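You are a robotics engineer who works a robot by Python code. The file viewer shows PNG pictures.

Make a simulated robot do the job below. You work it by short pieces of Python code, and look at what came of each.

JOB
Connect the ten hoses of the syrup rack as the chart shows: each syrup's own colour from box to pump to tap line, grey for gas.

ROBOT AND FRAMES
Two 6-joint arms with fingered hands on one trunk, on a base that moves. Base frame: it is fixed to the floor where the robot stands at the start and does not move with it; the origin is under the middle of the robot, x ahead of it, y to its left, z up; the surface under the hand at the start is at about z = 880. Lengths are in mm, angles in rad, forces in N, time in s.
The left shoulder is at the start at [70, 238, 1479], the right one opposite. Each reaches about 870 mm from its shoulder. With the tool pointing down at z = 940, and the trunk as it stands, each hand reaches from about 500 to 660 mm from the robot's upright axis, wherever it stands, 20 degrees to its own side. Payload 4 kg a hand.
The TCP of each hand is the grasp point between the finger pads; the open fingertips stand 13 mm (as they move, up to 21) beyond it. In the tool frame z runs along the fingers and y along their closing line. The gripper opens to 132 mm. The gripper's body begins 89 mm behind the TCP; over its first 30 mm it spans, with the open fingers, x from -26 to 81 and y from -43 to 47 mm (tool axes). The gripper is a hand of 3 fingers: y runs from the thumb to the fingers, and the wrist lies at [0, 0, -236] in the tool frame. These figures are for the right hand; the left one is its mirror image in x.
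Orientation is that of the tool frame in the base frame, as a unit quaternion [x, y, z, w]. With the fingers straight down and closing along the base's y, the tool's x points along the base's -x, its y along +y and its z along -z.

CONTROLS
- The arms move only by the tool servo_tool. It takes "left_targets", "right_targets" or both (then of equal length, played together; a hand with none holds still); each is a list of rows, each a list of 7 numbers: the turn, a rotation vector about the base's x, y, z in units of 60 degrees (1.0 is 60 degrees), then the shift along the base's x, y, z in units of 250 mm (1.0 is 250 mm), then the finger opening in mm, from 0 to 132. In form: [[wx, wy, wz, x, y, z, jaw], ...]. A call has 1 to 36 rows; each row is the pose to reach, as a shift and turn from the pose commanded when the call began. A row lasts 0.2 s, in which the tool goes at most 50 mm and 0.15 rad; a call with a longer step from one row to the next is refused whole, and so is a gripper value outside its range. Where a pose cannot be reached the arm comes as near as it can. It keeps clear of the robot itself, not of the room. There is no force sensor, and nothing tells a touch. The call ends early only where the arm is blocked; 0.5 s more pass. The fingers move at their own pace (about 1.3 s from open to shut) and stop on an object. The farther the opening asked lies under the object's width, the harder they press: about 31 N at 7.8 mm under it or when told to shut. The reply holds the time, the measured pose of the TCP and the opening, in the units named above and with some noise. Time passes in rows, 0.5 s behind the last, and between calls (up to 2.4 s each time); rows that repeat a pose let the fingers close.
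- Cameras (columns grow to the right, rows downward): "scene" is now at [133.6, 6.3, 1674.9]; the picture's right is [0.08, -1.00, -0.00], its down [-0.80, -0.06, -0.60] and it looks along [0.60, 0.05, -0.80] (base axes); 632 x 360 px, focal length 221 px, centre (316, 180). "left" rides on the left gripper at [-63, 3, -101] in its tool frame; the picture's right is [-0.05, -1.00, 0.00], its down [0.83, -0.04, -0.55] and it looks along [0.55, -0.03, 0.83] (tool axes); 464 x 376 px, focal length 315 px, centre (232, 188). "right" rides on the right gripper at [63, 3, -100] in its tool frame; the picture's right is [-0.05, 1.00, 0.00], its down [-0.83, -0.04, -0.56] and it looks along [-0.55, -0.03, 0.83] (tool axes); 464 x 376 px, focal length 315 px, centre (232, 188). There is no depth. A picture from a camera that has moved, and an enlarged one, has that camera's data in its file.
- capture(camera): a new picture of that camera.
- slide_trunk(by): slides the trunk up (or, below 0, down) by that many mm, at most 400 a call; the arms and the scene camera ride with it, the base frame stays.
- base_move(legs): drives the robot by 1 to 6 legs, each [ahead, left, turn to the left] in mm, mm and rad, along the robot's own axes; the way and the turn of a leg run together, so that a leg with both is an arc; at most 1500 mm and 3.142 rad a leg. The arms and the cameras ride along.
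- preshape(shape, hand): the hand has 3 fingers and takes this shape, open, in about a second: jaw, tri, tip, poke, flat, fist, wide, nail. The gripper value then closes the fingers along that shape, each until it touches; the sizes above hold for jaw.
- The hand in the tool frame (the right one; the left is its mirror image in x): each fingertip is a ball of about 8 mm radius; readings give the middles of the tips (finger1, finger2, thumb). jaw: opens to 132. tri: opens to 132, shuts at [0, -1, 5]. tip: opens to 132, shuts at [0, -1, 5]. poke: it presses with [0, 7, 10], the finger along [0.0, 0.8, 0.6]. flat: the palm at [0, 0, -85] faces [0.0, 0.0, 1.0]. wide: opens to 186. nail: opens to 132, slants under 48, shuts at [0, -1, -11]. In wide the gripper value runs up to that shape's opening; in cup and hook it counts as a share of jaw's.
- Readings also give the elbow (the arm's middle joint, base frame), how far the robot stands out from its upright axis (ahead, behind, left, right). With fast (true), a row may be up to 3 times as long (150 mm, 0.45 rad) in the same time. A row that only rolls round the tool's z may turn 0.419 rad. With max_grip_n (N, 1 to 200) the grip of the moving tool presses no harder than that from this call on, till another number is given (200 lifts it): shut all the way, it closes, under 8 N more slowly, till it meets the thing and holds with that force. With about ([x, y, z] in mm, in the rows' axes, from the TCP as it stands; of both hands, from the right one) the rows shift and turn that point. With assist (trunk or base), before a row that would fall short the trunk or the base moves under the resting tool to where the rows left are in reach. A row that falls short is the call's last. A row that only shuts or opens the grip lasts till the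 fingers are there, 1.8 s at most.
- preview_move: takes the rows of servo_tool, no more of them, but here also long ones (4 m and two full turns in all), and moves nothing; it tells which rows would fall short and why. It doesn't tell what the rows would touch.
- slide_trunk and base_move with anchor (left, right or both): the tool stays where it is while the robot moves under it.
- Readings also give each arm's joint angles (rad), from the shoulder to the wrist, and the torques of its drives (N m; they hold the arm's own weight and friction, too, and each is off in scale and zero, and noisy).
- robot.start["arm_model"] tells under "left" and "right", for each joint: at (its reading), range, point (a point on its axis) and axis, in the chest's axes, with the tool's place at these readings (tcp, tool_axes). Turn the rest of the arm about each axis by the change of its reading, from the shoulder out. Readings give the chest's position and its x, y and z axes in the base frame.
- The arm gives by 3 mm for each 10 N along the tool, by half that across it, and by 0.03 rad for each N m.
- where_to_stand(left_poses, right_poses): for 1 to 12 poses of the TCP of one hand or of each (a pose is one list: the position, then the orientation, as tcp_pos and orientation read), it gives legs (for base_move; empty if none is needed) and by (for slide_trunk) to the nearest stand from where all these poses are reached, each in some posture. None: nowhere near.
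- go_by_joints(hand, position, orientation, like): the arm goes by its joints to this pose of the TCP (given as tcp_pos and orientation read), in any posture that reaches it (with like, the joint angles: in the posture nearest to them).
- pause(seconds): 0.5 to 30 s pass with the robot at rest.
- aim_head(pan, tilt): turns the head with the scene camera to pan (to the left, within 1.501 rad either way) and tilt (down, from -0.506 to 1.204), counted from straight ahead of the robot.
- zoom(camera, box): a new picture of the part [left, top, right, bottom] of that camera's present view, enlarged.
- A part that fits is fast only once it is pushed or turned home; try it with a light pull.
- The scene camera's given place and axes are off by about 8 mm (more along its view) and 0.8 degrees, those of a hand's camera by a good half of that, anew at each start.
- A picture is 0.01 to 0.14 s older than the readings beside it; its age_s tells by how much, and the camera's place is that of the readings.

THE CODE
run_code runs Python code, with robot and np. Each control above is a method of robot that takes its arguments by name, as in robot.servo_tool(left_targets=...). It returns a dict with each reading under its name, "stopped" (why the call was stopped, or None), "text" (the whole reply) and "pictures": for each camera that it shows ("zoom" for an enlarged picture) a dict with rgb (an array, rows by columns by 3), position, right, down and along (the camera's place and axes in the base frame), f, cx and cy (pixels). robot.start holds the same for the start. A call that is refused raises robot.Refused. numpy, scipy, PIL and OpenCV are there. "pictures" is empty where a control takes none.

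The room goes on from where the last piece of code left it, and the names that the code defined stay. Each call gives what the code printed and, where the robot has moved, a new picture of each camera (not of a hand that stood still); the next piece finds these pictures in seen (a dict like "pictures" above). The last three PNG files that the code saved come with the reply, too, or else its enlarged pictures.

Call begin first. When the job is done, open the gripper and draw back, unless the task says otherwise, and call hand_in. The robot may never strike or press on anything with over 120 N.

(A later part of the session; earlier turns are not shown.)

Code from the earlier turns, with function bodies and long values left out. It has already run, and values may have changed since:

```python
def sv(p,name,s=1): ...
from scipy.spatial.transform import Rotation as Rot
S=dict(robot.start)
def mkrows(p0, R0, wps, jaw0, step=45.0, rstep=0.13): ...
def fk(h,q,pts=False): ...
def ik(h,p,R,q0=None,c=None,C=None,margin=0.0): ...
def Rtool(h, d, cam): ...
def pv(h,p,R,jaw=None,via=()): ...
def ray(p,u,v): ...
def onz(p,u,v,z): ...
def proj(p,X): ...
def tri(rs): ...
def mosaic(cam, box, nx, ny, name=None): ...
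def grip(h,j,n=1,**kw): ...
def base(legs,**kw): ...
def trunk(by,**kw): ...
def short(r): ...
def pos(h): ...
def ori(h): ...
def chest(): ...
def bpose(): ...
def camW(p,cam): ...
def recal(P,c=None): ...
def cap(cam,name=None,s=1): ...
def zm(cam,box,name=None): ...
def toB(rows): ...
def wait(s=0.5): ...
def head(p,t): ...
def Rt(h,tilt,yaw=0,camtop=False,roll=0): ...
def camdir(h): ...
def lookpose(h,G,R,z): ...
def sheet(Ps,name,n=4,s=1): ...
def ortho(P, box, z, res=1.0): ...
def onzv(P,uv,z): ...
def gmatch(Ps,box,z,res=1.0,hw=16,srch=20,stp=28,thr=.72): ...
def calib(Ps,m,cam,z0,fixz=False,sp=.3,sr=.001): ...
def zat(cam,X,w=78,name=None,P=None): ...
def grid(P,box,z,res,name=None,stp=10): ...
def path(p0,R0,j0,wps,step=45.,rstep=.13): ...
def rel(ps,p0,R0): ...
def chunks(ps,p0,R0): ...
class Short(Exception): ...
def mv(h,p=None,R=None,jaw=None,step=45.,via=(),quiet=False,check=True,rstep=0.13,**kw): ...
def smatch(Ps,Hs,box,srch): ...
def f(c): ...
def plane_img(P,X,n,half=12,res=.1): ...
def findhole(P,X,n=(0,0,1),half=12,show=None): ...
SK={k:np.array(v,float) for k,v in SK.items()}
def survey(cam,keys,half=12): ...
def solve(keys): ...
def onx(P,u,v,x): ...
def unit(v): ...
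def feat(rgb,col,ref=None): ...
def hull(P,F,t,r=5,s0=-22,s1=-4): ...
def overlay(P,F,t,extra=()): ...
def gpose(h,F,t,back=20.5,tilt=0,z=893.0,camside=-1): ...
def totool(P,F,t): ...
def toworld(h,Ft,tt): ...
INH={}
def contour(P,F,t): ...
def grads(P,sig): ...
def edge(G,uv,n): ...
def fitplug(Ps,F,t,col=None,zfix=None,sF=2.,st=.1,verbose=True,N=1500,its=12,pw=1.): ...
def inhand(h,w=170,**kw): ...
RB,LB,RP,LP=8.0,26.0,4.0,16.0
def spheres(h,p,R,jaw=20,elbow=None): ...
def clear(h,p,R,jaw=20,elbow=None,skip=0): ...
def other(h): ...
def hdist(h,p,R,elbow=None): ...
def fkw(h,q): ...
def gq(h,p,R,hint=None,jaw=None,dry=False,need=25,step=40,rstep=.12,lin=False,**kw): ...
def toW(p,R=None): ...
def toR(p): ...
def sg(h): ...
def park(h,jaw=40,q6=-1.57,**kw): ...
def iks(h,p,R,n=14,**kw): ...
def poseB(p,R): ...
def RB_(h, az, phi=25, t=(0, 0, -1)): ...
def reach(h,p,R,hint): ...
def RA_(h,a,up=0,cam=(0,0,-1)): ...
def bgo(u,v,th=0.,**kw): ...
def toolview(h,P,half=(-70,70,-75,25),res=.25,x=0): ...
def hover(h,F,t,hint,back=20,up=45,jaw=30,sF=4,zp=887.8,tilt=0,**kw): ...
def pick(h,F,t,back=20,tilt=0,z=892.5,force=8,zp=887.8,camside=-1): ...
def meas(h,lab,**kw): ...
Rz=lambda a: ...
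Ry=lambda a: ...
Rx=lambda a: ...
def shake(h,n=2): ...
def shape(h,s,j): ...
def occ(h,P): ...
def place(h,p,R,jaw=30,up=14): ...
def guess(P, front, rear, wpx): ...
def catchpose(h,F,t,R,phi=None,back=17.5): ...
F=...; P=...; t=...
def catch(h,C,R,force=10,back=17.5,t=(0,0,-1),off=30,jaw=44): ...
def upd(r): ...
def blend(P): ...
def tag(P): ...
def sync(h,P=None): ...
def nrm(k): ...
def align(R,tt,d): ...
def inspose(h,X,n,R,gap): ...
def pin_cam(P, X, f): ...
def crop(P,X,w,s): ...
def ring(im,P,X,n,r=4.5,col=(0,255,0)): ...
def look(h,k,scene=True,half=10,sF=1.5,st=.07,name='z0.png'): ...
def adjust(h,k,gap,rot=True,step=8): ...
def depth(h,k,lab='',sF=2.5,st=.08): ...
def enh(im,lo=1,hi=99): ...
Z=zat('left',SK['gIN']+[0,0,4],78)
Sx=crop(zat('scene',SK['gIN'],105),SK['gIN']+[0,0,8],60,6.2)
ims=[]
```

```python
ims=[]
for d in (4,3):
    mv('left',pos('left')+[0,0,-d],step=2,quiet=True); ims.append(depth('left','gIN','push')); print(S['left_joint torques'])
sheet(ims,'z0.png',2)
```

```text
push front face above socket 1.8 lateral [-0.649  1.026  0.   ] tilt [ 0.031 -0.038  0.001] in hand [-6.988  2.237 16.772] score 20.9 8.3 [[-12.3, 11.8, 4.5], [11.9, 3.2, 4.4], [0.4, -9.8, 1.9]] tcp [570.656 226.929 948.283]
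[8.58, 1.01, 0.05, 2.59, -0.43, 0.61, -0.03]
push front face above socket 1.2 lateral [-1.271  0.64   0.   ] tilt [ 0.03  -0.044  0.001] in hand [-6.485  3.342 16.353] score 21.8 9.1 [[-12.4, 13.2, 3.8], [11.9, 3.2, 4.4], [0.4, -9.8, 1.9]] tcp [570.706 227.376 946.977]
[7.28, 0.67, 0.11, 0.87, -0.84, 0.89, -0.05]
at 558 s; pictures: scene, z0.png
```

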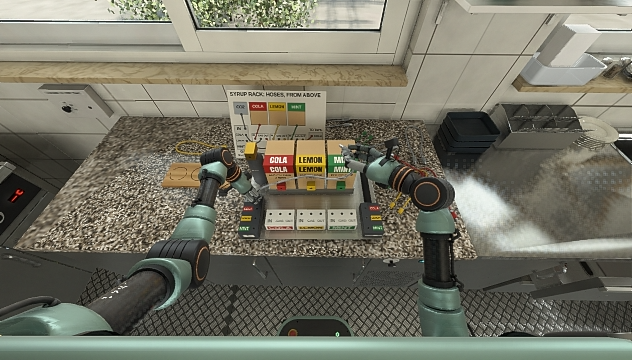

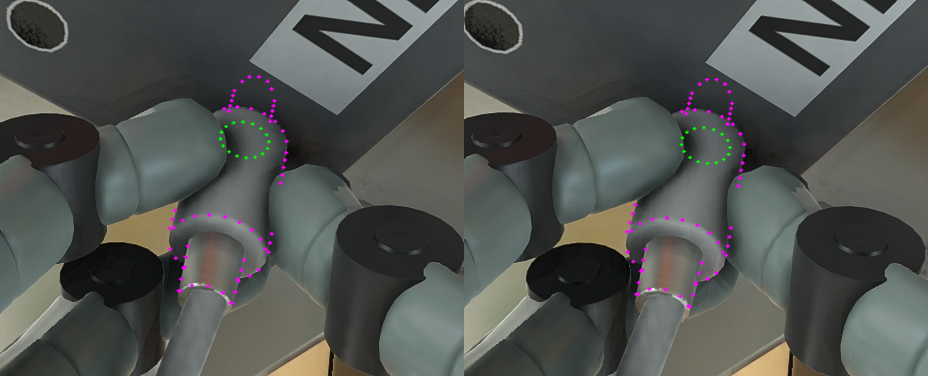

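```python
ims=[]
for d in (9,4):
    mv('left',pos('left')+[0,0,d],step=3,quiet=True); ims.append(depth('left','gIN','pull')); print(S['left_joint torques'])
mv('left',pos('left')+[0,0,-8],step=3,quiet=True); ims.append(depth('left','gIN','back')); print(S['left_joint torques'])
sheet(ims,'z0.png',3)
```

```text
pull front face above socket 2.3 lateral [-0.877  1.872  0.   ] tilt [ 0.044 -0.055  0.002] in hand [-6.903  2.722 16.253] score 21.1 8.9 [[-11.7, 12.6, 4.3], [11.8, 2.8, 2.9], [0.4, -9.8, 1.9]] tcp [570.831 227.836 948.172]
[12.11, 0.04, 0.15, 4.69, 0.29, -0.41, 0.04]
pull front face above socket 2.5 lateral [-1.606  1.848  0.   ] tilt [ 0.055 -0.057  0.003] in hand [-6.709  2.389 17.173] score 21.4 8.0 [[-11.7, 12.6, 4.3], [11.8, 2.8, 2.9], [0.4, -9.8, 1.9]] tcp [569.725 228.106 949.21 ]
[16.46, -0.58, 0.12, 6.41, 0.85, -0.19, -0.04]
back front face above socket 1.4 lateral [-1.233  0.798  0.   ] tilt [ 0.049 -0.048  0.002] in hand [-6.557  2.671 16.973] score 21.4 8.2 [[-11.7, 12.6, 4.3], [11.8, 2.8, 2.9], [0.4, -9.8, 1.9]] tcp [570.19  227.289 947.911]
[10.73, -0.74, 0.24, 2.93, 0.35, 0.52, -0.04]
at 561 s; pictures: scene, z0.png
```

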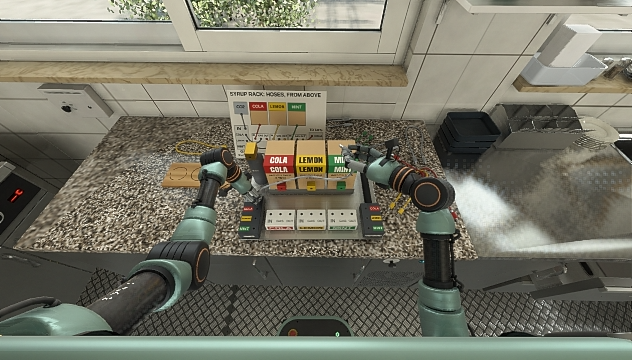

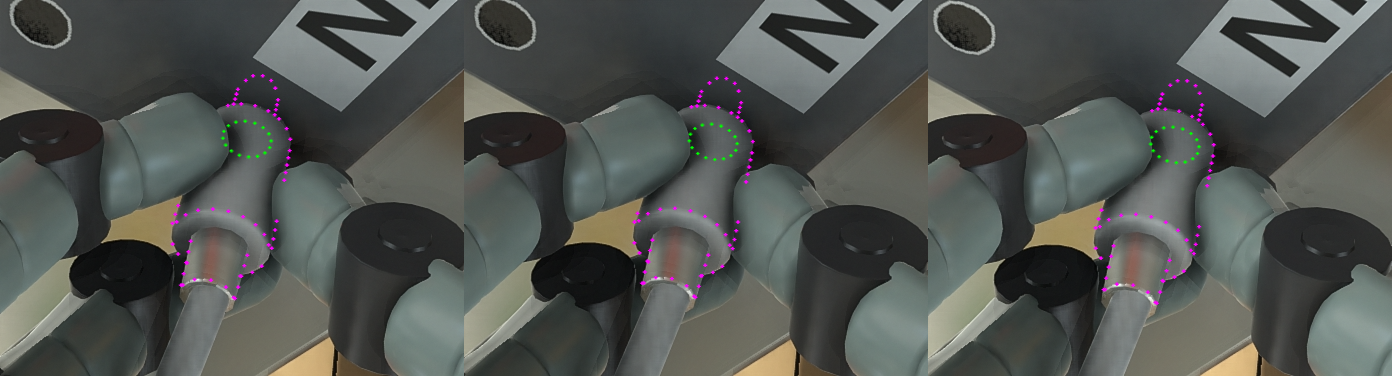

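```python
def camside(h): return ori(h).apply([-sg(h),0,0])
mv('left',pos('left')+[0,0,3],step=3,quiet=True)
grip('left',30,n=2,max_grip_n=200)
c=camside('left'); c[2]=0; c=unit(c)
mv('left',pos('left')+c*45+[0,0,25],step=12)
gq('left',SK['gIN']+[-30,70,45],Rtool('left',[.3,-.8,-.75],[-.3,.6,-.6]),lin=True,need=10)
P=sync('left'); Z=zat('left',SK['gIN']+[0,0,12],130,P=P)
F,t=fitplug([Z],SK['gIN'],[0,0,-1],sF=1.5,st=.04)
sheet([enh(Z['rgb']),overlay(Z,F,t)],'z0.png',2)
```

```text
left [546.061 264.501 971.2  ] q [ 0.412  0.202  0.     1.229  0.49  -1.625 -2.635] gap 30.3
Traceback (most recent call last):
  File "code76", line 7, in <module>
    gq('left',SK['gIN']+[-30,70,45],Rtool('left',[.3,-.8,-.75],[-.3,.6,-.6]),lin=True,need=10)
    ~~^^^^^^^^^^^^^^^^^^^^^^^^^^^^^^^^^^^^^^^^^^^^^^^^^^^^^^^^^^^^^^^^^^^^^^^^^^^^^^^^^^^^^^^^
  File "code31", line 35, in gq
    if e>1: raise Short('no ik %s %.1f'%(q1,e))
            ^^^^^^^^^^^^^^^^^^^^^^^^^^^^^^^^^^^
Short: no ik [ 0.262  0.45   0.     1.138  1.26  -1.336 -3.002] 12.3
at 565 s; pictures: scene, left
```

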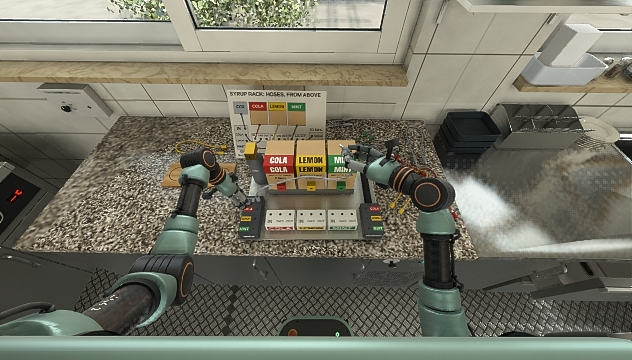

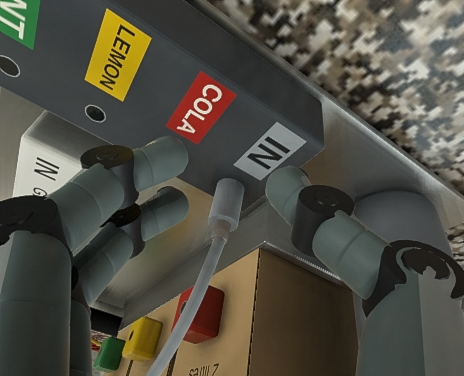

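```python
gq('left',SK['gIN']+[-50,65,35],RB_('left',135,48),lin=True,need=10)
P=sync('left'); Z=zat('left',SK['gIN']+[0,0,12],110,P=P)
F,t=fitplug([Z],SK['gIN'],[0,0,-1],sF=1.5,st=.04); print(Z['position'])
sheet([enh(Z['rgb']),overlay(Z,F,t),meas('right','waiting')],'z0.png',3)
```

```text
left [516.564 290.093 964.8  ] q [-0.049  0.464  0.     1.473  1.211 -0.937 -2.695] gap 30.2
plug F [565.548 225.541 930.836] t [-0.013  0.041 -0.999] score 31.8
[429.218 373.541 979.677]
waiting 567.2 7.6 [[12.2, 11.6, 5.2], [-12.3, 9.0, 4.0], [0.3, -12.2, 3.4]]
right in hand [ 3.644  2.173 25.452] [ 0.236 -0.031  0.971] world [ 559.378  -72.977 1228.701] [ 0.771  0.636 -0.029] score 23.9
at 567 s; pictures: scene, left, z0.png
```

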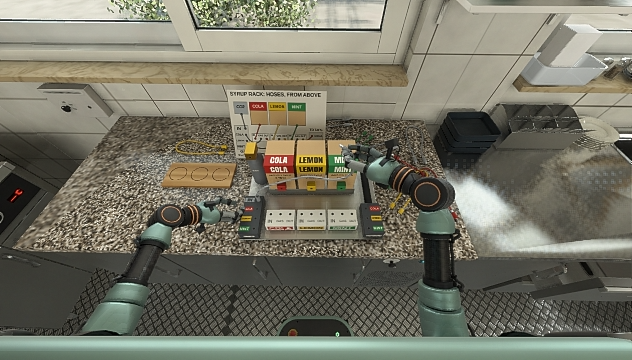

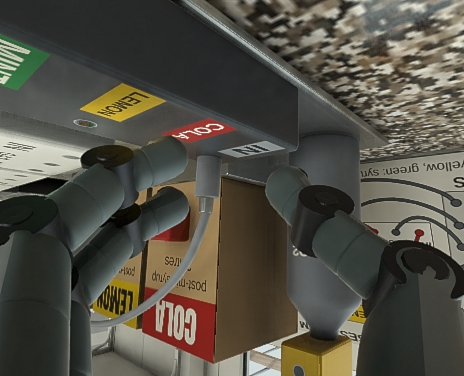

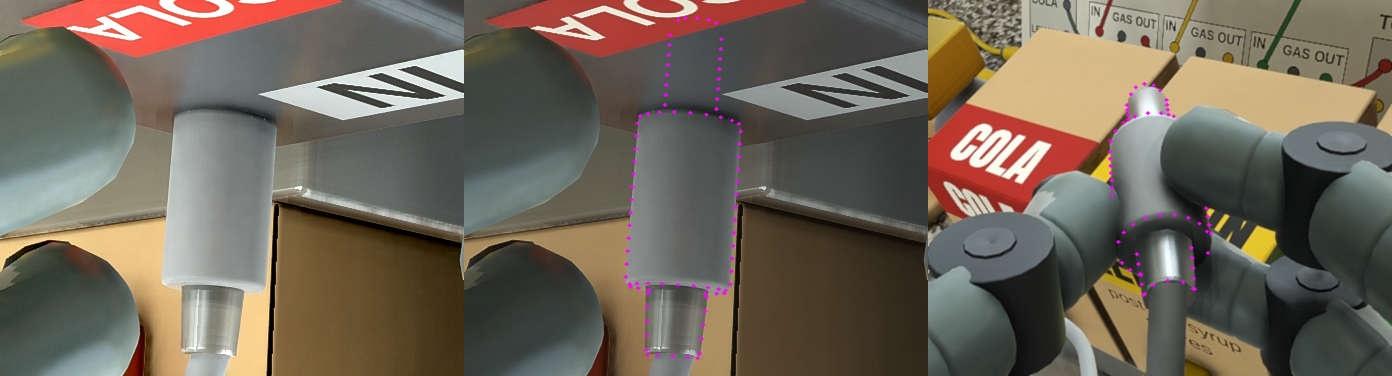

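```python
Zh=zat('left',SK['gL'],80,P=P); f=findhole(Zh,SK['gL'],nrm('gL'),14); e=pin_cam(Zh,SK['gL'],f)[1]; print(f['r'],f['inl'],e,F+e-SK['gIN'])
mv('left',[500,380,1050],step=40,quiet=True); park('left',jaw=30)
SK['bG']=np.array([657.5,237.5,1078.8])
def Rbox(h,phi=14,roll=0,yaw=0): return Rot.from_euler('z',yaw,degrees=True)*Rot.from_euler('x',roll,degrees=True)*Rt(h,90-phi,0,True)
p,R=toW([540,-200,1130],Rbox('right'))
gq('right',p,R,hint=[-.3,0,0,2,0,-.3,1.57],lin=True,step=30,rstep=.1)
bgo(0,440,0)
ims=[meas('right','carried')]
h='right'; p,R=inspose(h,SK['bG'],nrm('bG'),ori(h),12); print(clear(h,p,R,10))
mv(h,p,R,step=20)
err,t1=look(h,'bG')
```

```text
4.653681151771646 72 [ 0.24   0.698 -1.843] [-1.312  0.139  0.192]
left [ 562.961  264.93  1224.4  ] q [-0.209  0.148  0.     2.208 -0.005 -0.597 -1.569] gap 30.2
right [ 537.023 -199.517 1127.5  ] q [-0.332 -0.168  0.     2.053  0.024 -0.393  1.381] gap 6.8
base [ -5.196 446.112   0.002] 
carried 577.6 6.3 [[12.2, 11.6, 5.2], [-11.7, 8.6, 3.7], [0.3, -12.2, 3.4]]
right in hand [ 2.364  3.065 26.622] [0.169 0.019 0.985] world [ 564.429  238.251 1125.027] [ 0.997 -0.026 -0.075] score 21.2
(26.2, 'boxes', 2)
right [ 602.01   237.646 1081.   ] q [-0.134 -0.075  0.     1.684  0.161 -0.155  1.326] gap 6.3
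hole (array([-0.024,  2.698,  0.517]), np.float64(4.35), 72) 
right in hand [ 2.429  2.857 26.41 ] [0.172 0.003 0.985] score 23.3 | tip-hole [-12.581  -3.331  -1.269] tilt [-0.     0.016 -0.002]
 scene hole [ 0.934 -0.015  0.818] 4.26 62
at 579 s; pictures: scene, right, left, z0.png
```

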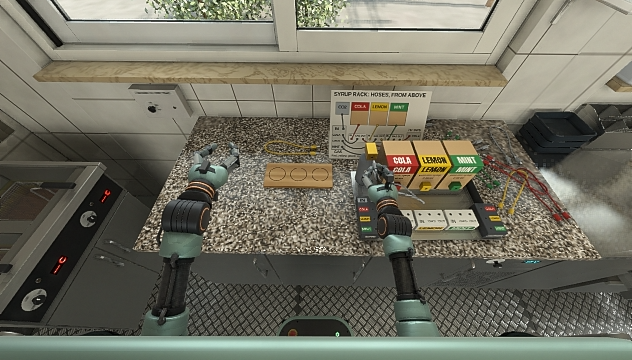

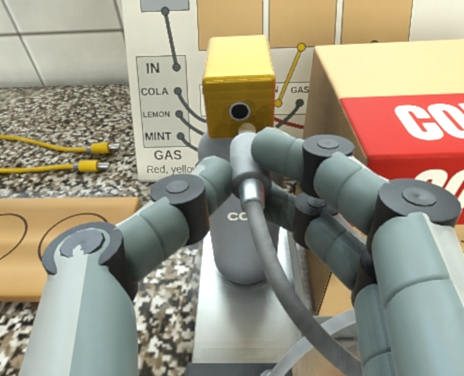

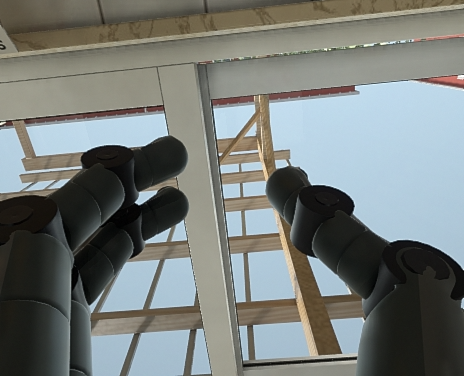

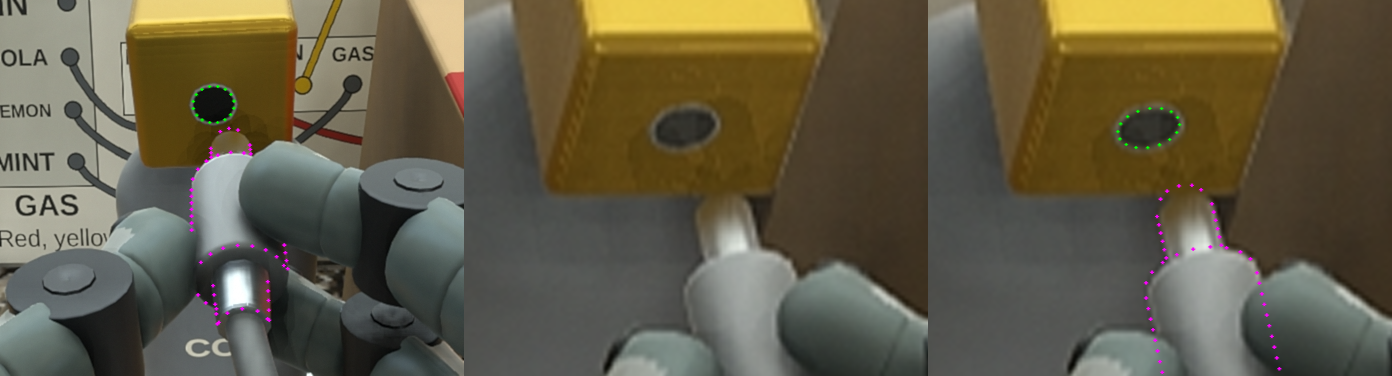

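```python
gq('left',[570,450,1090],RA_('left',90,0,(-1,0,0)),hint=[.2,0,0,1.5,1.5,-1.5,-.8],jaw=60)
def look2(h,k,name='z0.png',half=10,sF=2,st=.07,w2=90,planes=True):
    # both hand cameras, each pinned to the hole
    X,n=SK[k],nrm(k); o=other(h); P=sync(h); F,t=toworld(h,*INH[h]); Po=cap(o)
    Z=occ(h,zat(h,(X+F-30*t)/2,200,P=P)); Zh=zat(h,X,80,P=P); Zo=occ(h,zat(o,(X+F-20*t)/2,w2,P=Po))
    es=[];Q=[]
    for A,B in ((Zh,Z),(Zo,Zo)):
        f=findhole(A,X,n,half); good=f is not None and f['inl']>=28 and abs(f['r']-4.47)<.3
        print(' hole',None if f is None else (f['X']-X,round(f['r'],2),f['inl']),'' if good else 'NOT USED')
        e=pin_cam(A,X,f)[1] if good else np.zeros(3); es.append(e); B=dict(B); B['position']=B['position']+e; Q.append(B)
    for B in Q: B['occ']=[(c+es[0],r) for c,r in B['occ']]
    F1,t1=fitplug(Q,F+es[0],t,sF=sF,st=st,verbose=False); look.eh=es[0]; INH[h]=totool(P,F1-es[0],t1)
    print(h,'in hand',INH[h][0],INH[h][1],'score',round(fitplug.score,1),'| tip-hole',F1+LP*t1-X,'tilt',t1+n)
    sheet([ring(overlay(B,F1,t1),B,X,n) for B in Q]+[enh(Zo['rgb'])],name,3); look.Q=Q
    return F1,t1
SK['bG']=SK['bG']+[0,2,0]
look2('right','bG',sF=2.5)
```

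```text
left [ 570.825  447.924 1089.9  ] q [ 0.709  0.005  0.     0.408  1.578 -1.574 -2.032] gap 60.0
 hole (array([-0.006,  0.715,  0.371]), np.float64(4.35), 72) 
 hole (array([ 0.04 , -4.463,  1.403]), np.float64(4.43), 72) 
right in hand [ 3.08   2.736 24.878] [ 0.16  -0.003  0.987] score 46.3 | tip-hole [-14.362  -3.276  -0.204] tilt [-0.001  0.021 -0.014]
at 584 s; pictures: scene, left, z0.png
```

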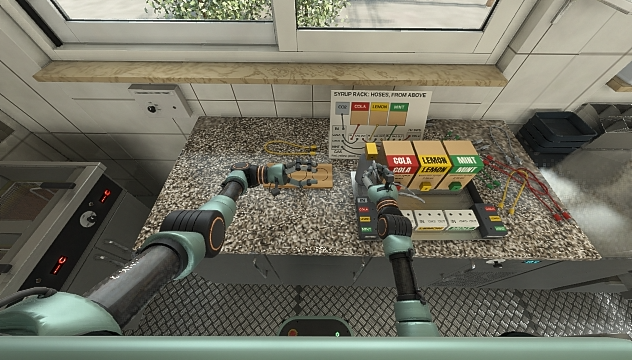

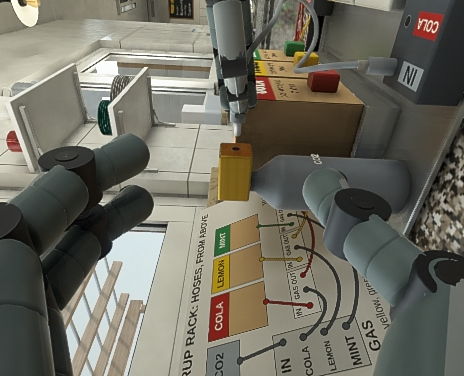

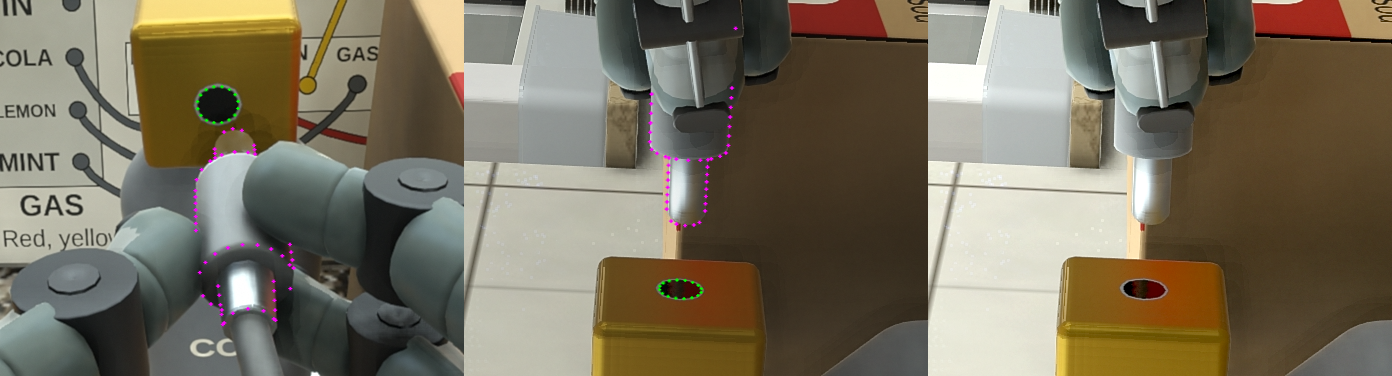

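```python
adjust('right','bG',4)
F1,t1=look2('right','bG',sF=1.2,st=.04,name='z1.png')
e=F1+LP*t1-SK['bG']; n=nrm('bG'); lat=e-(e@n)*n
if np.linalg.norm(lat)<1.5:
    mv('right',pos('right')-lat-n*(e@n+7),step=3,via=[(pos('right')-lat,None,None)])
    def depth2(h,k,lab=''):
        X,n=SK[k],nrm(k); o=other(h); P=sync(h); F,t=toworld(h,*INH[h]); Zo=zat(o,X+15*n,90); Zo['position']=look.Q[1]['position']; Zo=occ(h,Zo)
        F1,t1=fitplug([Zo],X+n*((F+look.eh-X)@n),-n,sF=np.where(np.abs(n)>.5,3,.5),st=.03,verbose=False); d=F1-X
        print(lab,'face gap %.1f'%(d@n),'lat',d-(d@n)*n,'score',round(fitplug.score,1),S[h+'_finger_gap'],S[h+'_fingertips'],pos(h),S[h+'_joint torques'])
        return overlay(Zo,F1,t1)
    ims=[depth2('right','bG')]
    grip('right',3,n=4,max_grip_n=200); ims.append(depth2('right','bG','jaw 3'))
    sheet(ims,'z0.png',2)
```

```text
hole (array([-0.006,  0.719,  0.251]), np.float64(4.52), 52) 
 hole (array([ 0.042, -4.664,  1.417]), np.float64(4.45), 70) 
right in hand [ 2.927  2.694 24.555] [ 0.15  -0.004  0.989] score 43.1 | tip-hole [-3.912  0.936  0.24 ] tilt [-0.     0.006 -0.009]
right [ 621.606  240.263 1080.   ] q [-0.072 -0.093  0.     1.607  0.023 -0.122  1.449] gap 6.9
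 face gap 10.0 lat [ 0.    -0.045 -0.657] score 16.5 6.9 [[12.2, 11.6, 5.2], [-11.4, 9.1, 5.6], [0.3, -12.2, 3.4]] [ 622.088  241.575 1079.805] [8.23, -0.88, 0.49, 6.59, -0.12, 0.92, 0.04]
jaw 3 face gap 10.3 lat [-0.001  0.072 -0.438] score 18.2 7.4 [[12.2, 11.6, 5.2], [-11.7, 8.6, 4.3], [-0.1, -11.5, 2.7]] [ 622.839  241.268 1079.587] [7.64, -1.5, 0.44, 6.65, -0.04, 0.77, 0.02]
at 588 s; pictures: scene, right, z1.png, z0.png
```

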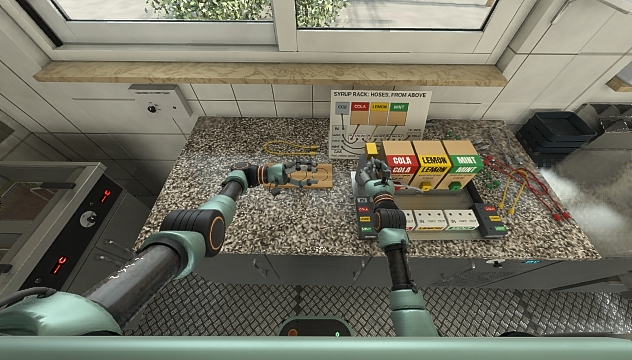

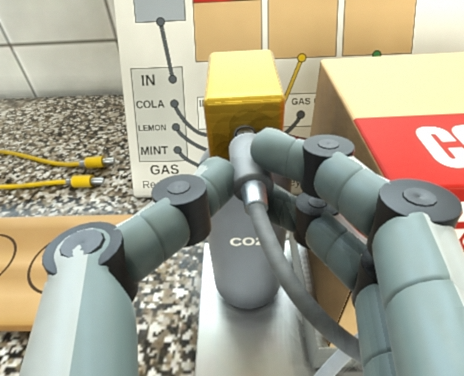

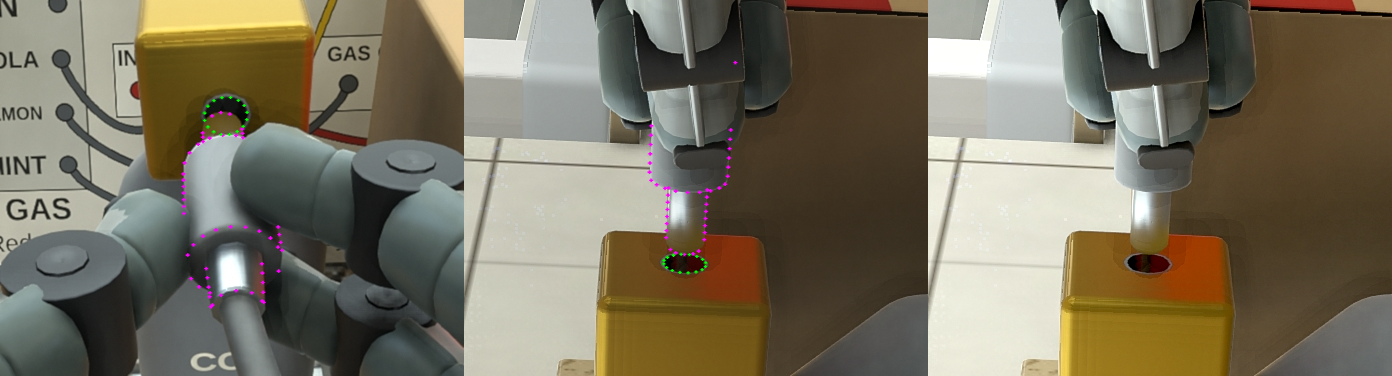

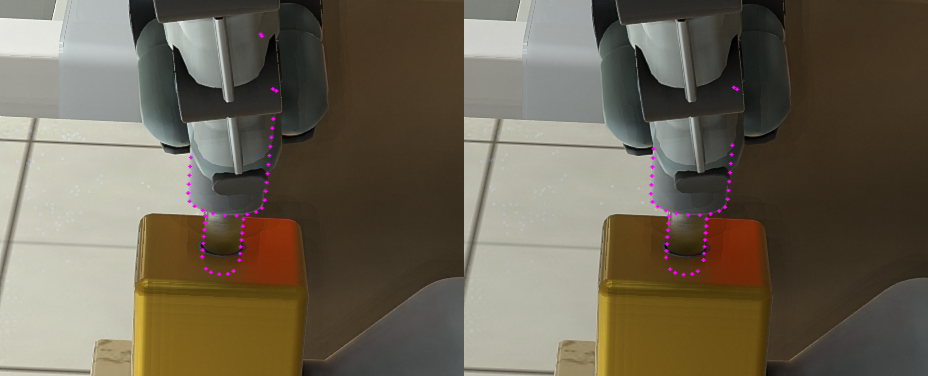

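```python
ims=[]
for d in (8,4,4):
    mv('right',pos('right')-n*d,step=3,quiet=True); ims.append(depth2('right','bG','push'))
sheet(ims,'z0.png',3)
```

```text
push face gap 3.4 lat [ 0.002 -0.257 -1.221] score 17.1 7.5 [[12.2, 11.6, 5.2], [-11.7, 8.6, 4.3], [-0.1, -11.5, 2.7]] [ 628.142  241.833 1079.459] [10.34, -1.03, 0.45, 6.77, -0.12, 1.01, 0.04]
push face gap 1.8 lat [ 0.003 -0.326 -1.656] score 13.2 7.9 [[12.2, 11.6, 5.2], [-11.7, 8.6, 4.3], [-0.1, -11.5, 2.7]] [ 629.897  242.172 1080.137] [11.38, -0.97, 0.45, 6.59, -0.13, 0.95, 0.04]
push face gap -2.1 lat [-0.001  0.147 -1.216] score 12.2 7.9 [[11.9, 10.9, 4.1], [-12.8, 8.0, 4.0], [-0.1, -11.5, 2.7]] [ 634.95   242.925 1079.407] [11.62, -1.58, 0.45, 7.2, -0.13, 0.89, 0.04]
at 591 s; pictures: scene, right, z0.png
```

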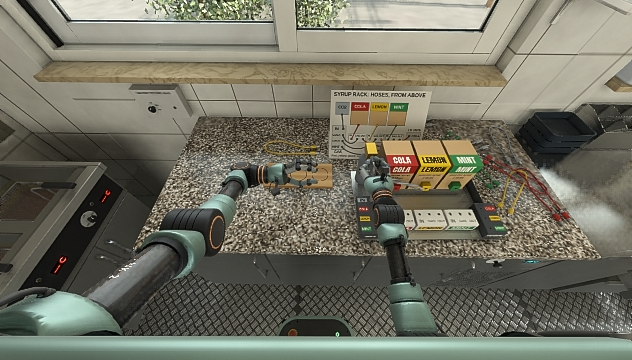

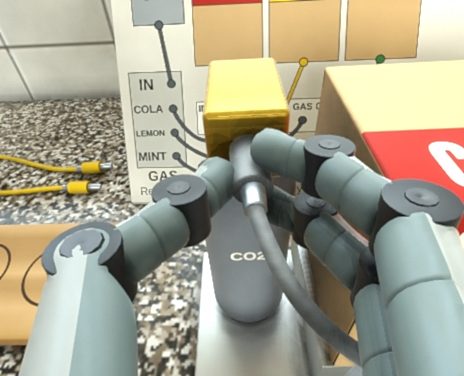

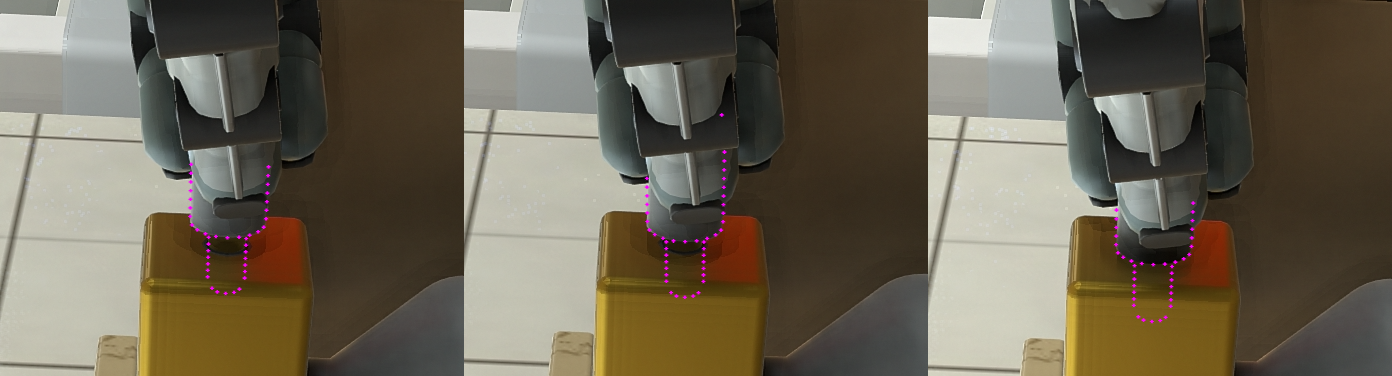

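```python
ims=[]
for d in (2,-10,4):
    mv('right',pos('right')-n*d,step=3,quiet=True); ims.append(depth2('right','bG','d %d'%d))
grip('right',30,n=2)
mv('right',pos('right')+[-25,0,45],step=10); mv('right',pos('right')+[-60,0,60],step=20)
Zo=zat('left',SK['bG']+10*n,90); F,t=fitplug([Zo],SK['bG']+[1,0,1],-n,sF=np.array([2,.7,2]),st=.03); ims.append(enh(Zo['rgb']))
sheet(ims,'z0.png',2)
```

```text
d 2 face gap -3.2 lat [-0.002  0.185 -1.848] score 11.7 7.9 [[11.9, 10.9, 4.1], [-12.8, 8.0, 4.0], [-0.1, -11.5, 2.7]] [ 635.038  242.904 1079.444] [12.6, -1.49, 0.47, 8.12, -0.09, 1.31, -0.04]
d -10 face gap 0.8 lat [-0.     0.015  0.482] score 15.1 7.0 [[11.3, 10.6, 4.9], [-11.3, 8.4, 4.3], [-0.1, -11.5, 2.7]] [ 633.232  242.003 1078.992] [4.91, -1.64, 0.45, 6.48, 0.0, 0.58, -0.04]
d 4 face gap -0.9 lat [-0.     0.047 -0.594] score 15.6 6.7 [[11.3, 10.6, 4.9], [-11.3, 8.4, 4.3], [-0.1, -11.5, 2.7]] [ 633.484  241.803 1078.982] [8.21, -0.94, 0.53, 6.31, -0.13, 0.75, 0.02]
right [ 611.611  241.725 1126.   ] q [-0.119 -0.115  0.     1.803  0.024 -0.271  1.424] gap 30.4
right [ 549.78   241.781 1186.2  ] q [-0.295 -0.183  0.     2.142  0.082 -0.44   1.306] gap 30.4
plug F [ 656.204  239.79  1078.963] t [0.998 0.055 0.003] score 28.9
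at 599 s; pictures: scene, right, z0.png
```

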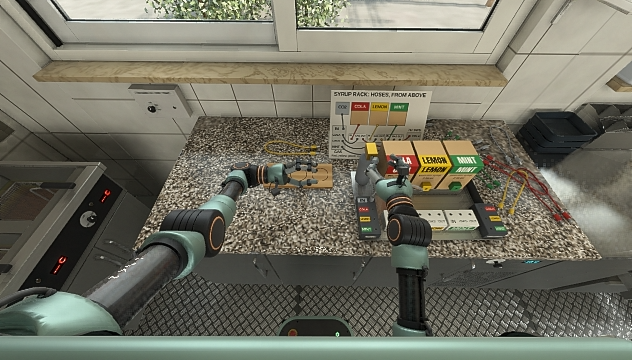

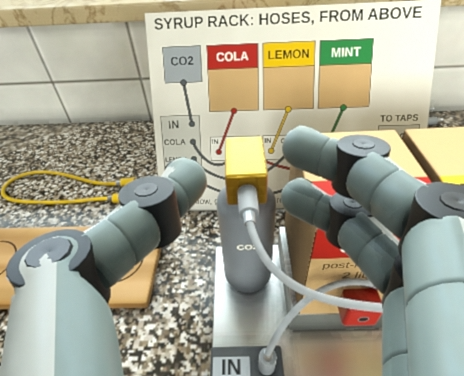

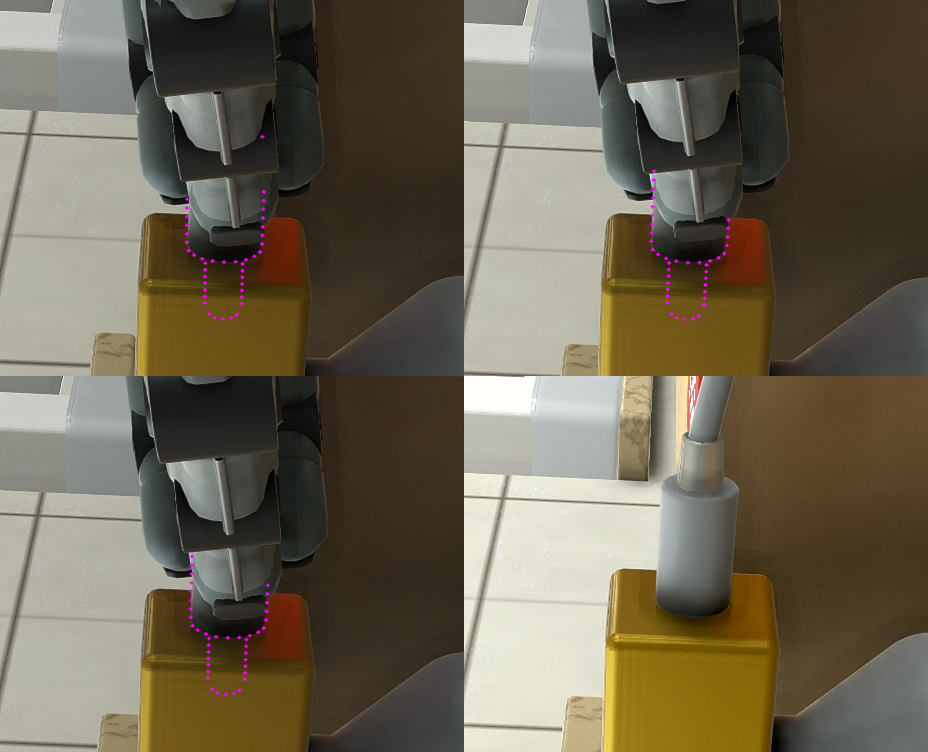

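```python
mv('left',[540,560,1130],step=40,quiet=True); park('left',jaw=30)
park('right',q6=1.4,jaw=30)
bgo(0,60,0)
def overview(name='z0.png',X=(520,20,950),w=200):
    P=cap('scene'); u,v=proj(P,X); h=w*.57
    return mosaic('scene',[u-w/2,v-h/2,u+w/2,v+h/2],2,2,name)
M=overview()
```

```text
left [ 567.318  705.701 1222.5  ] q [-0.197  0.141  0.     2.197 -0.009 -0.602 -1.567] gap 29.4
right [ 563.45   183.241 1225.2  ] q [-0.208  0.159  0.     2.208 -0.007 -0.599  1.415] gap 30.4
base [ 2.441 58.494  0.005]
at 610 s; pictures: scene, right, left, z0.png
```

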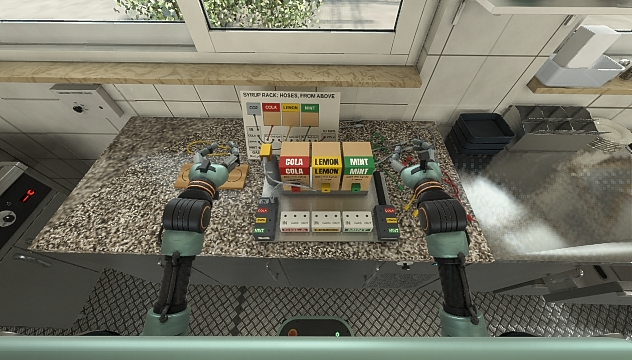

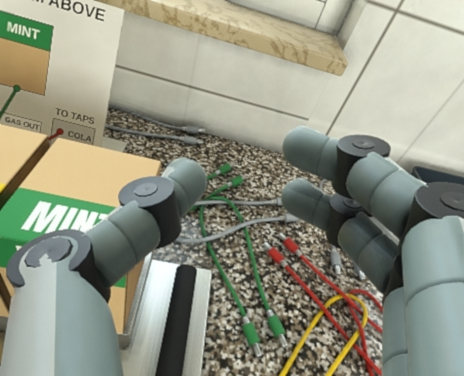

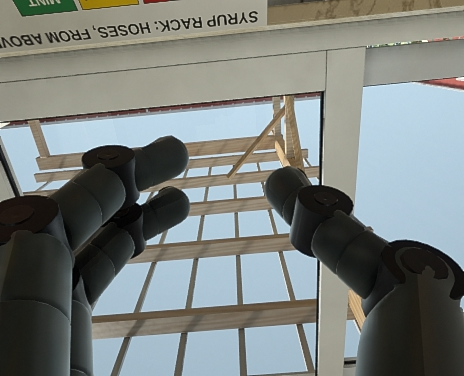

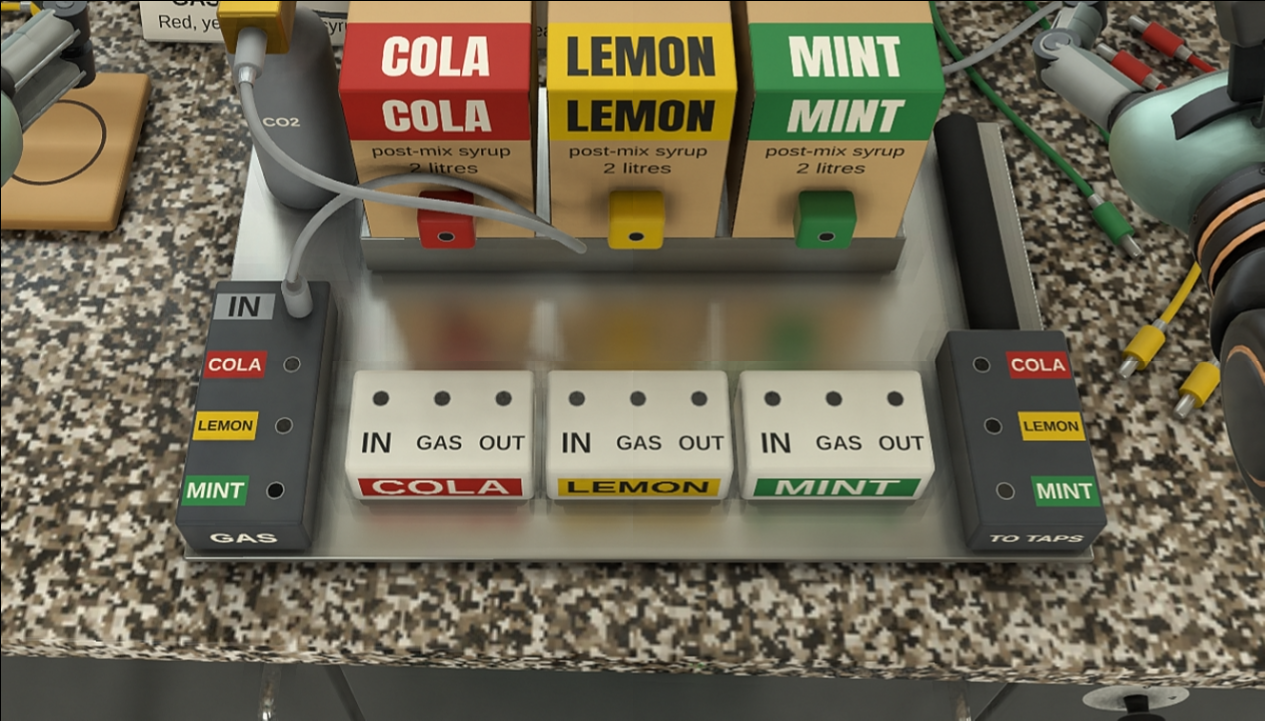

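```python
mv('right',[500,-200,1170],Rbox('right',25),quiet=True)
bgo(0,330,0)
P=sync('right'); Z=zm('right',[0,100,340,376],'z0.png'); M2_=overview('z1.png',(560,150,980),105)
```

```text
base [  3.733 326.217   0.   ]
at 613 s; pictures: scene, right, left, z0.png, z1.png
```

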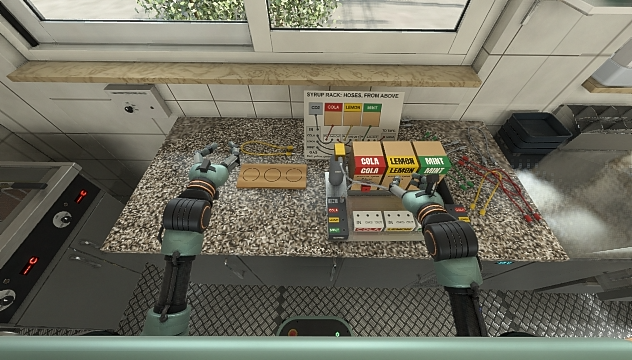

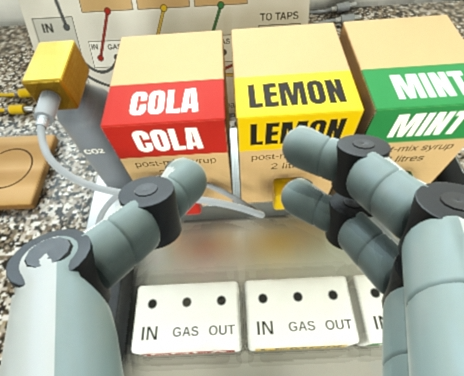

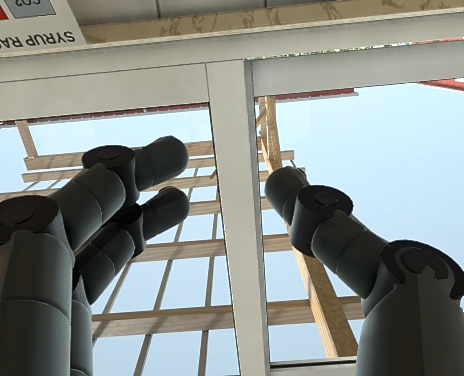

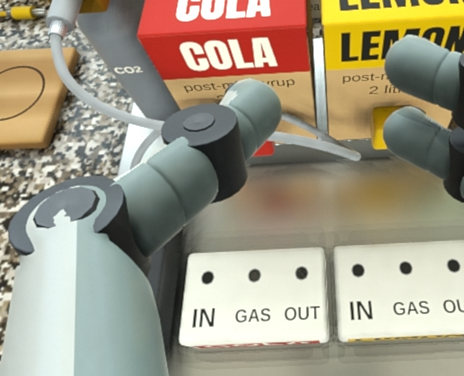

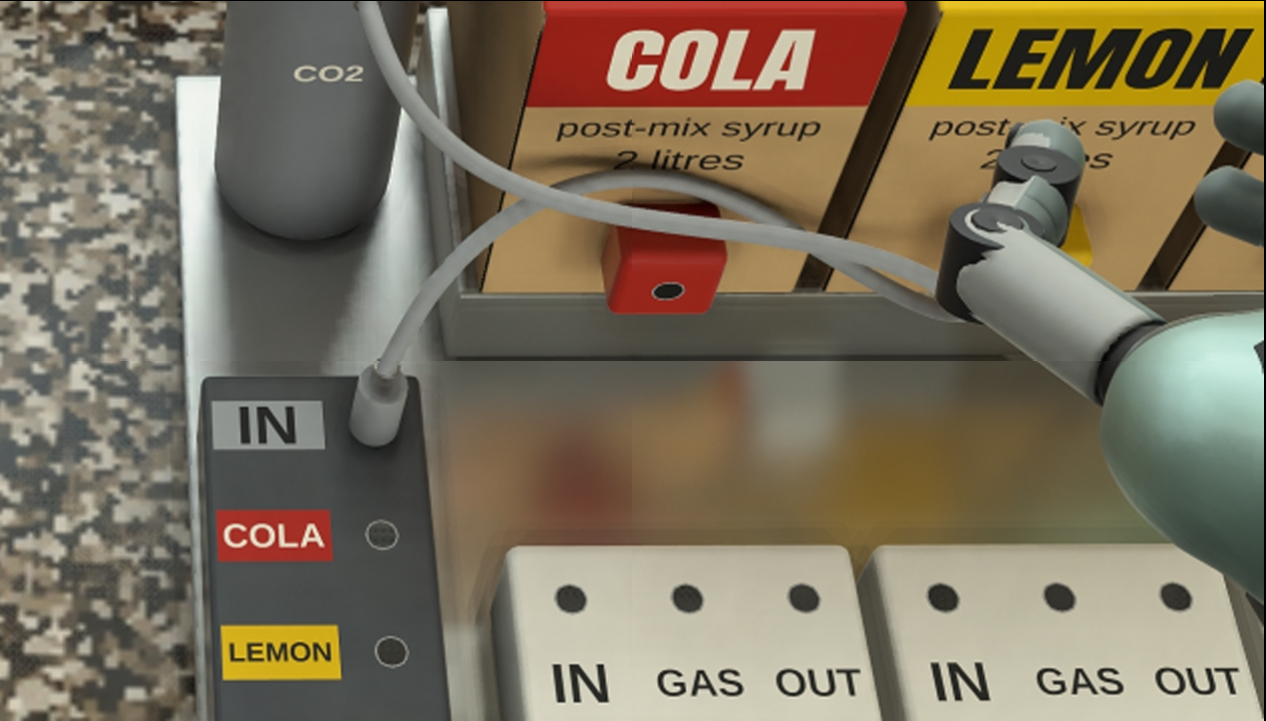

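```python
def tricurve(P1,pts,P2,poly):
    poly=np.array(poly,float); s=np.r_[0,np.cumsum(np.linalg.norm(np.diff(poly,axis=0),axis=1))]; ss=np.linspace(0,s[-1],300)
    Q=np.c_[np.interp(ss,s,poly[:,0]),np.interp(ss,s,poly[:,1])]; out=[]
    for p in pts:
        r1=ray(P1,*p); best=min((tri([r1,ray(P2,*q)]) for q in Q),key=lambda x:x[1][0]); out.append(best[0]); print(p,best[0],best[1][0])
    return np.array(out)
tricurve(M,[(247,100),(270,150),(330,185),(400,199),(520,220),(585,248)],P,[(42,115),(45,145),(62,170),(110,191),(170,198),(225,203),(263,214)]);
```

```text
(247, 100) [ 614.06   234.596 1075.334] 0.04
(270, 150) [ 589.605  221.    1062.225] 0.11
(330, 185) [ 578.946  189.564 1043.908] 0.05
(400, 199) [ 568.822  149.671 1045.274] 0.08
(520, 220) [ 565.713   84.023 1029.282] 0.12
(585, 248) [582.847  48.877 971.963] 0.92
at 613 s; pictures: none, as the robot has not moved
```

```python
d=unit([.87,0,-.5]); R=Rtool('right',d,[0,1,.15]); H=np.array([566,95,1033.])
p=H+14*d
print(clear('right',p,R,40))
gq('right',p-60*d,R,hint=[-.3,0,0,2,0,-.7,0],jaw=40,lin=True)
a=cap('right')
mv('right',p,R,step=15); b=cap('right')
grip('right',0,n=2,max_grip_n=10); c=cap('right')
sheet([a,b,c],'z0.png',3)
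```

```text
(12.9, 'boxes', 0)
right [ 526.984   92.701 1056.7  ] q [-0.302 -0.009  0.     2.    -0.003 -0.648  0.126] gap 41.0
right [ 576.993   95.93  1026.6  ] q [-0.143 -0.007  0.     1.768  0.007 -0.574  0.115] gap 41.0
at 620 s; pictures: scene, right, z0.png
```

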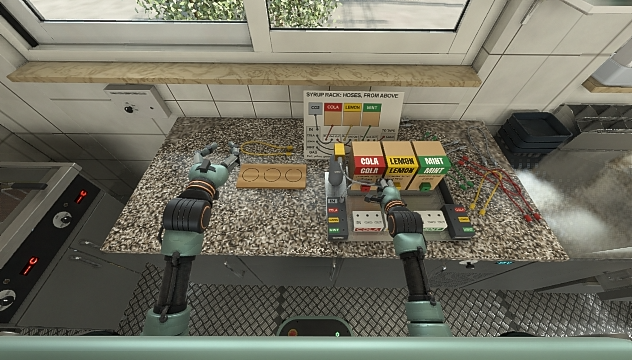

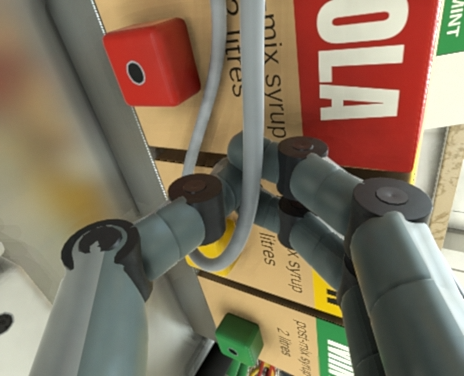

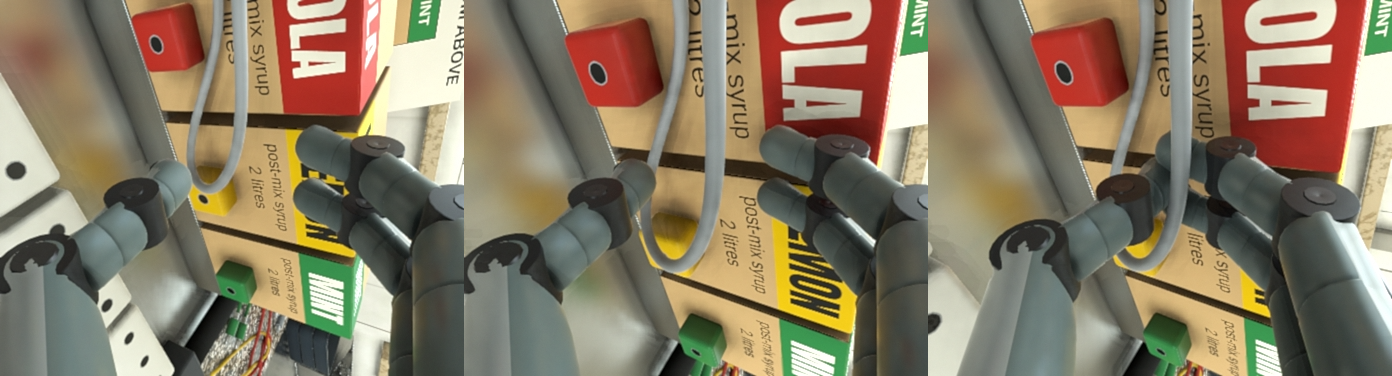

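```python
R1=Rtool('right',d,[.3,.6,.7]); R2=Rtool('right',d,[0,0,1])
mv('right',[545,100,1050],R1,step=15)
bgo(-60,345,0)
mv('right',pos('right')+[-10,15,0],R2,step=15)
a=cap('right')
bgo(-80,445,0); b=cap('right')
bgo(-50,555,0); c=cap('right')
print(pos('right'))
sheet([a,b,c],'z0.png',3)
```

```text
right [ 544.244  100.167 1050.5  ] q [-0.241 -0.04   0.     1.941 -0.017 -0.656  0.878] gap 0.1
base [-61.077 350.999  -0.002] 
right [ 470.983  134.466 1050.9  ] q [-0.276 -0.105  0.     1.963 -0.038 -0.644  1.501] gap 0.1
base [-86.589 441.924   0.   ] 
base [-42.843 557.914  -0.002] 
[ 489.331  348.155 1053.8  ]
at 631 s; pictures: scene, right, left, z0.png
```

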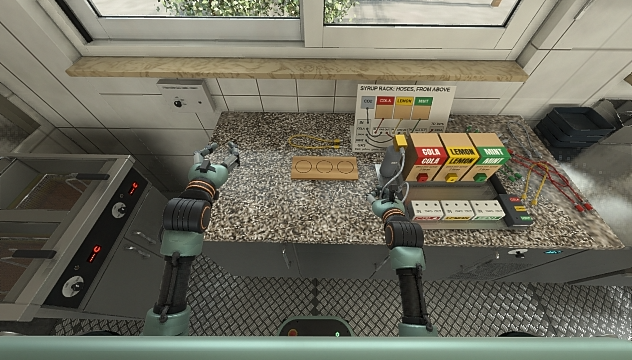

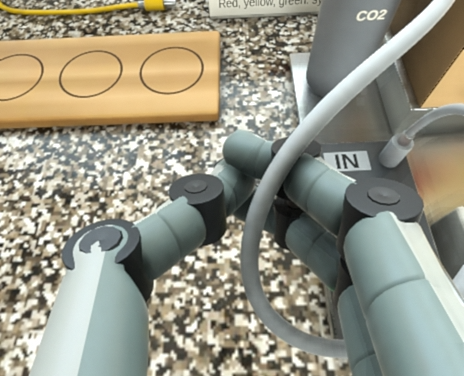

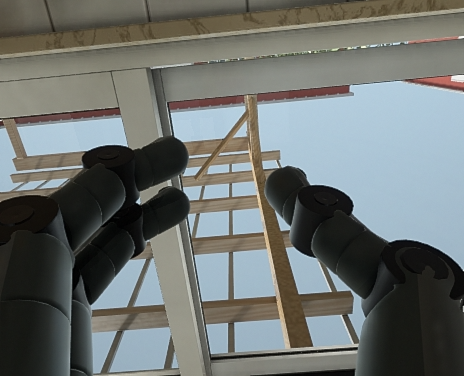

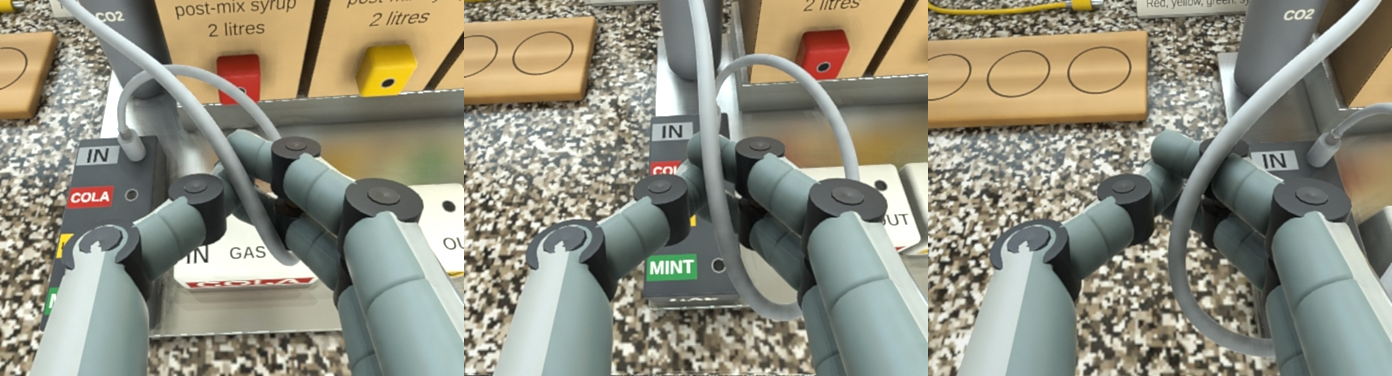

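```python
bgo(-10,625,0); mv('right',[585,410,1030],step=15)
M=overview('z0.png',(540,280,980),120)
```

```text
base [-15.399 627.755   0.002] 
right [ 583.293  407.73  1029.3  ] q [-0.086 -0.063  0.     1.724 -0.042 -0.592  1.546] gap 0.1
at 640 s; pictures: scene, right, left, z0.png
```

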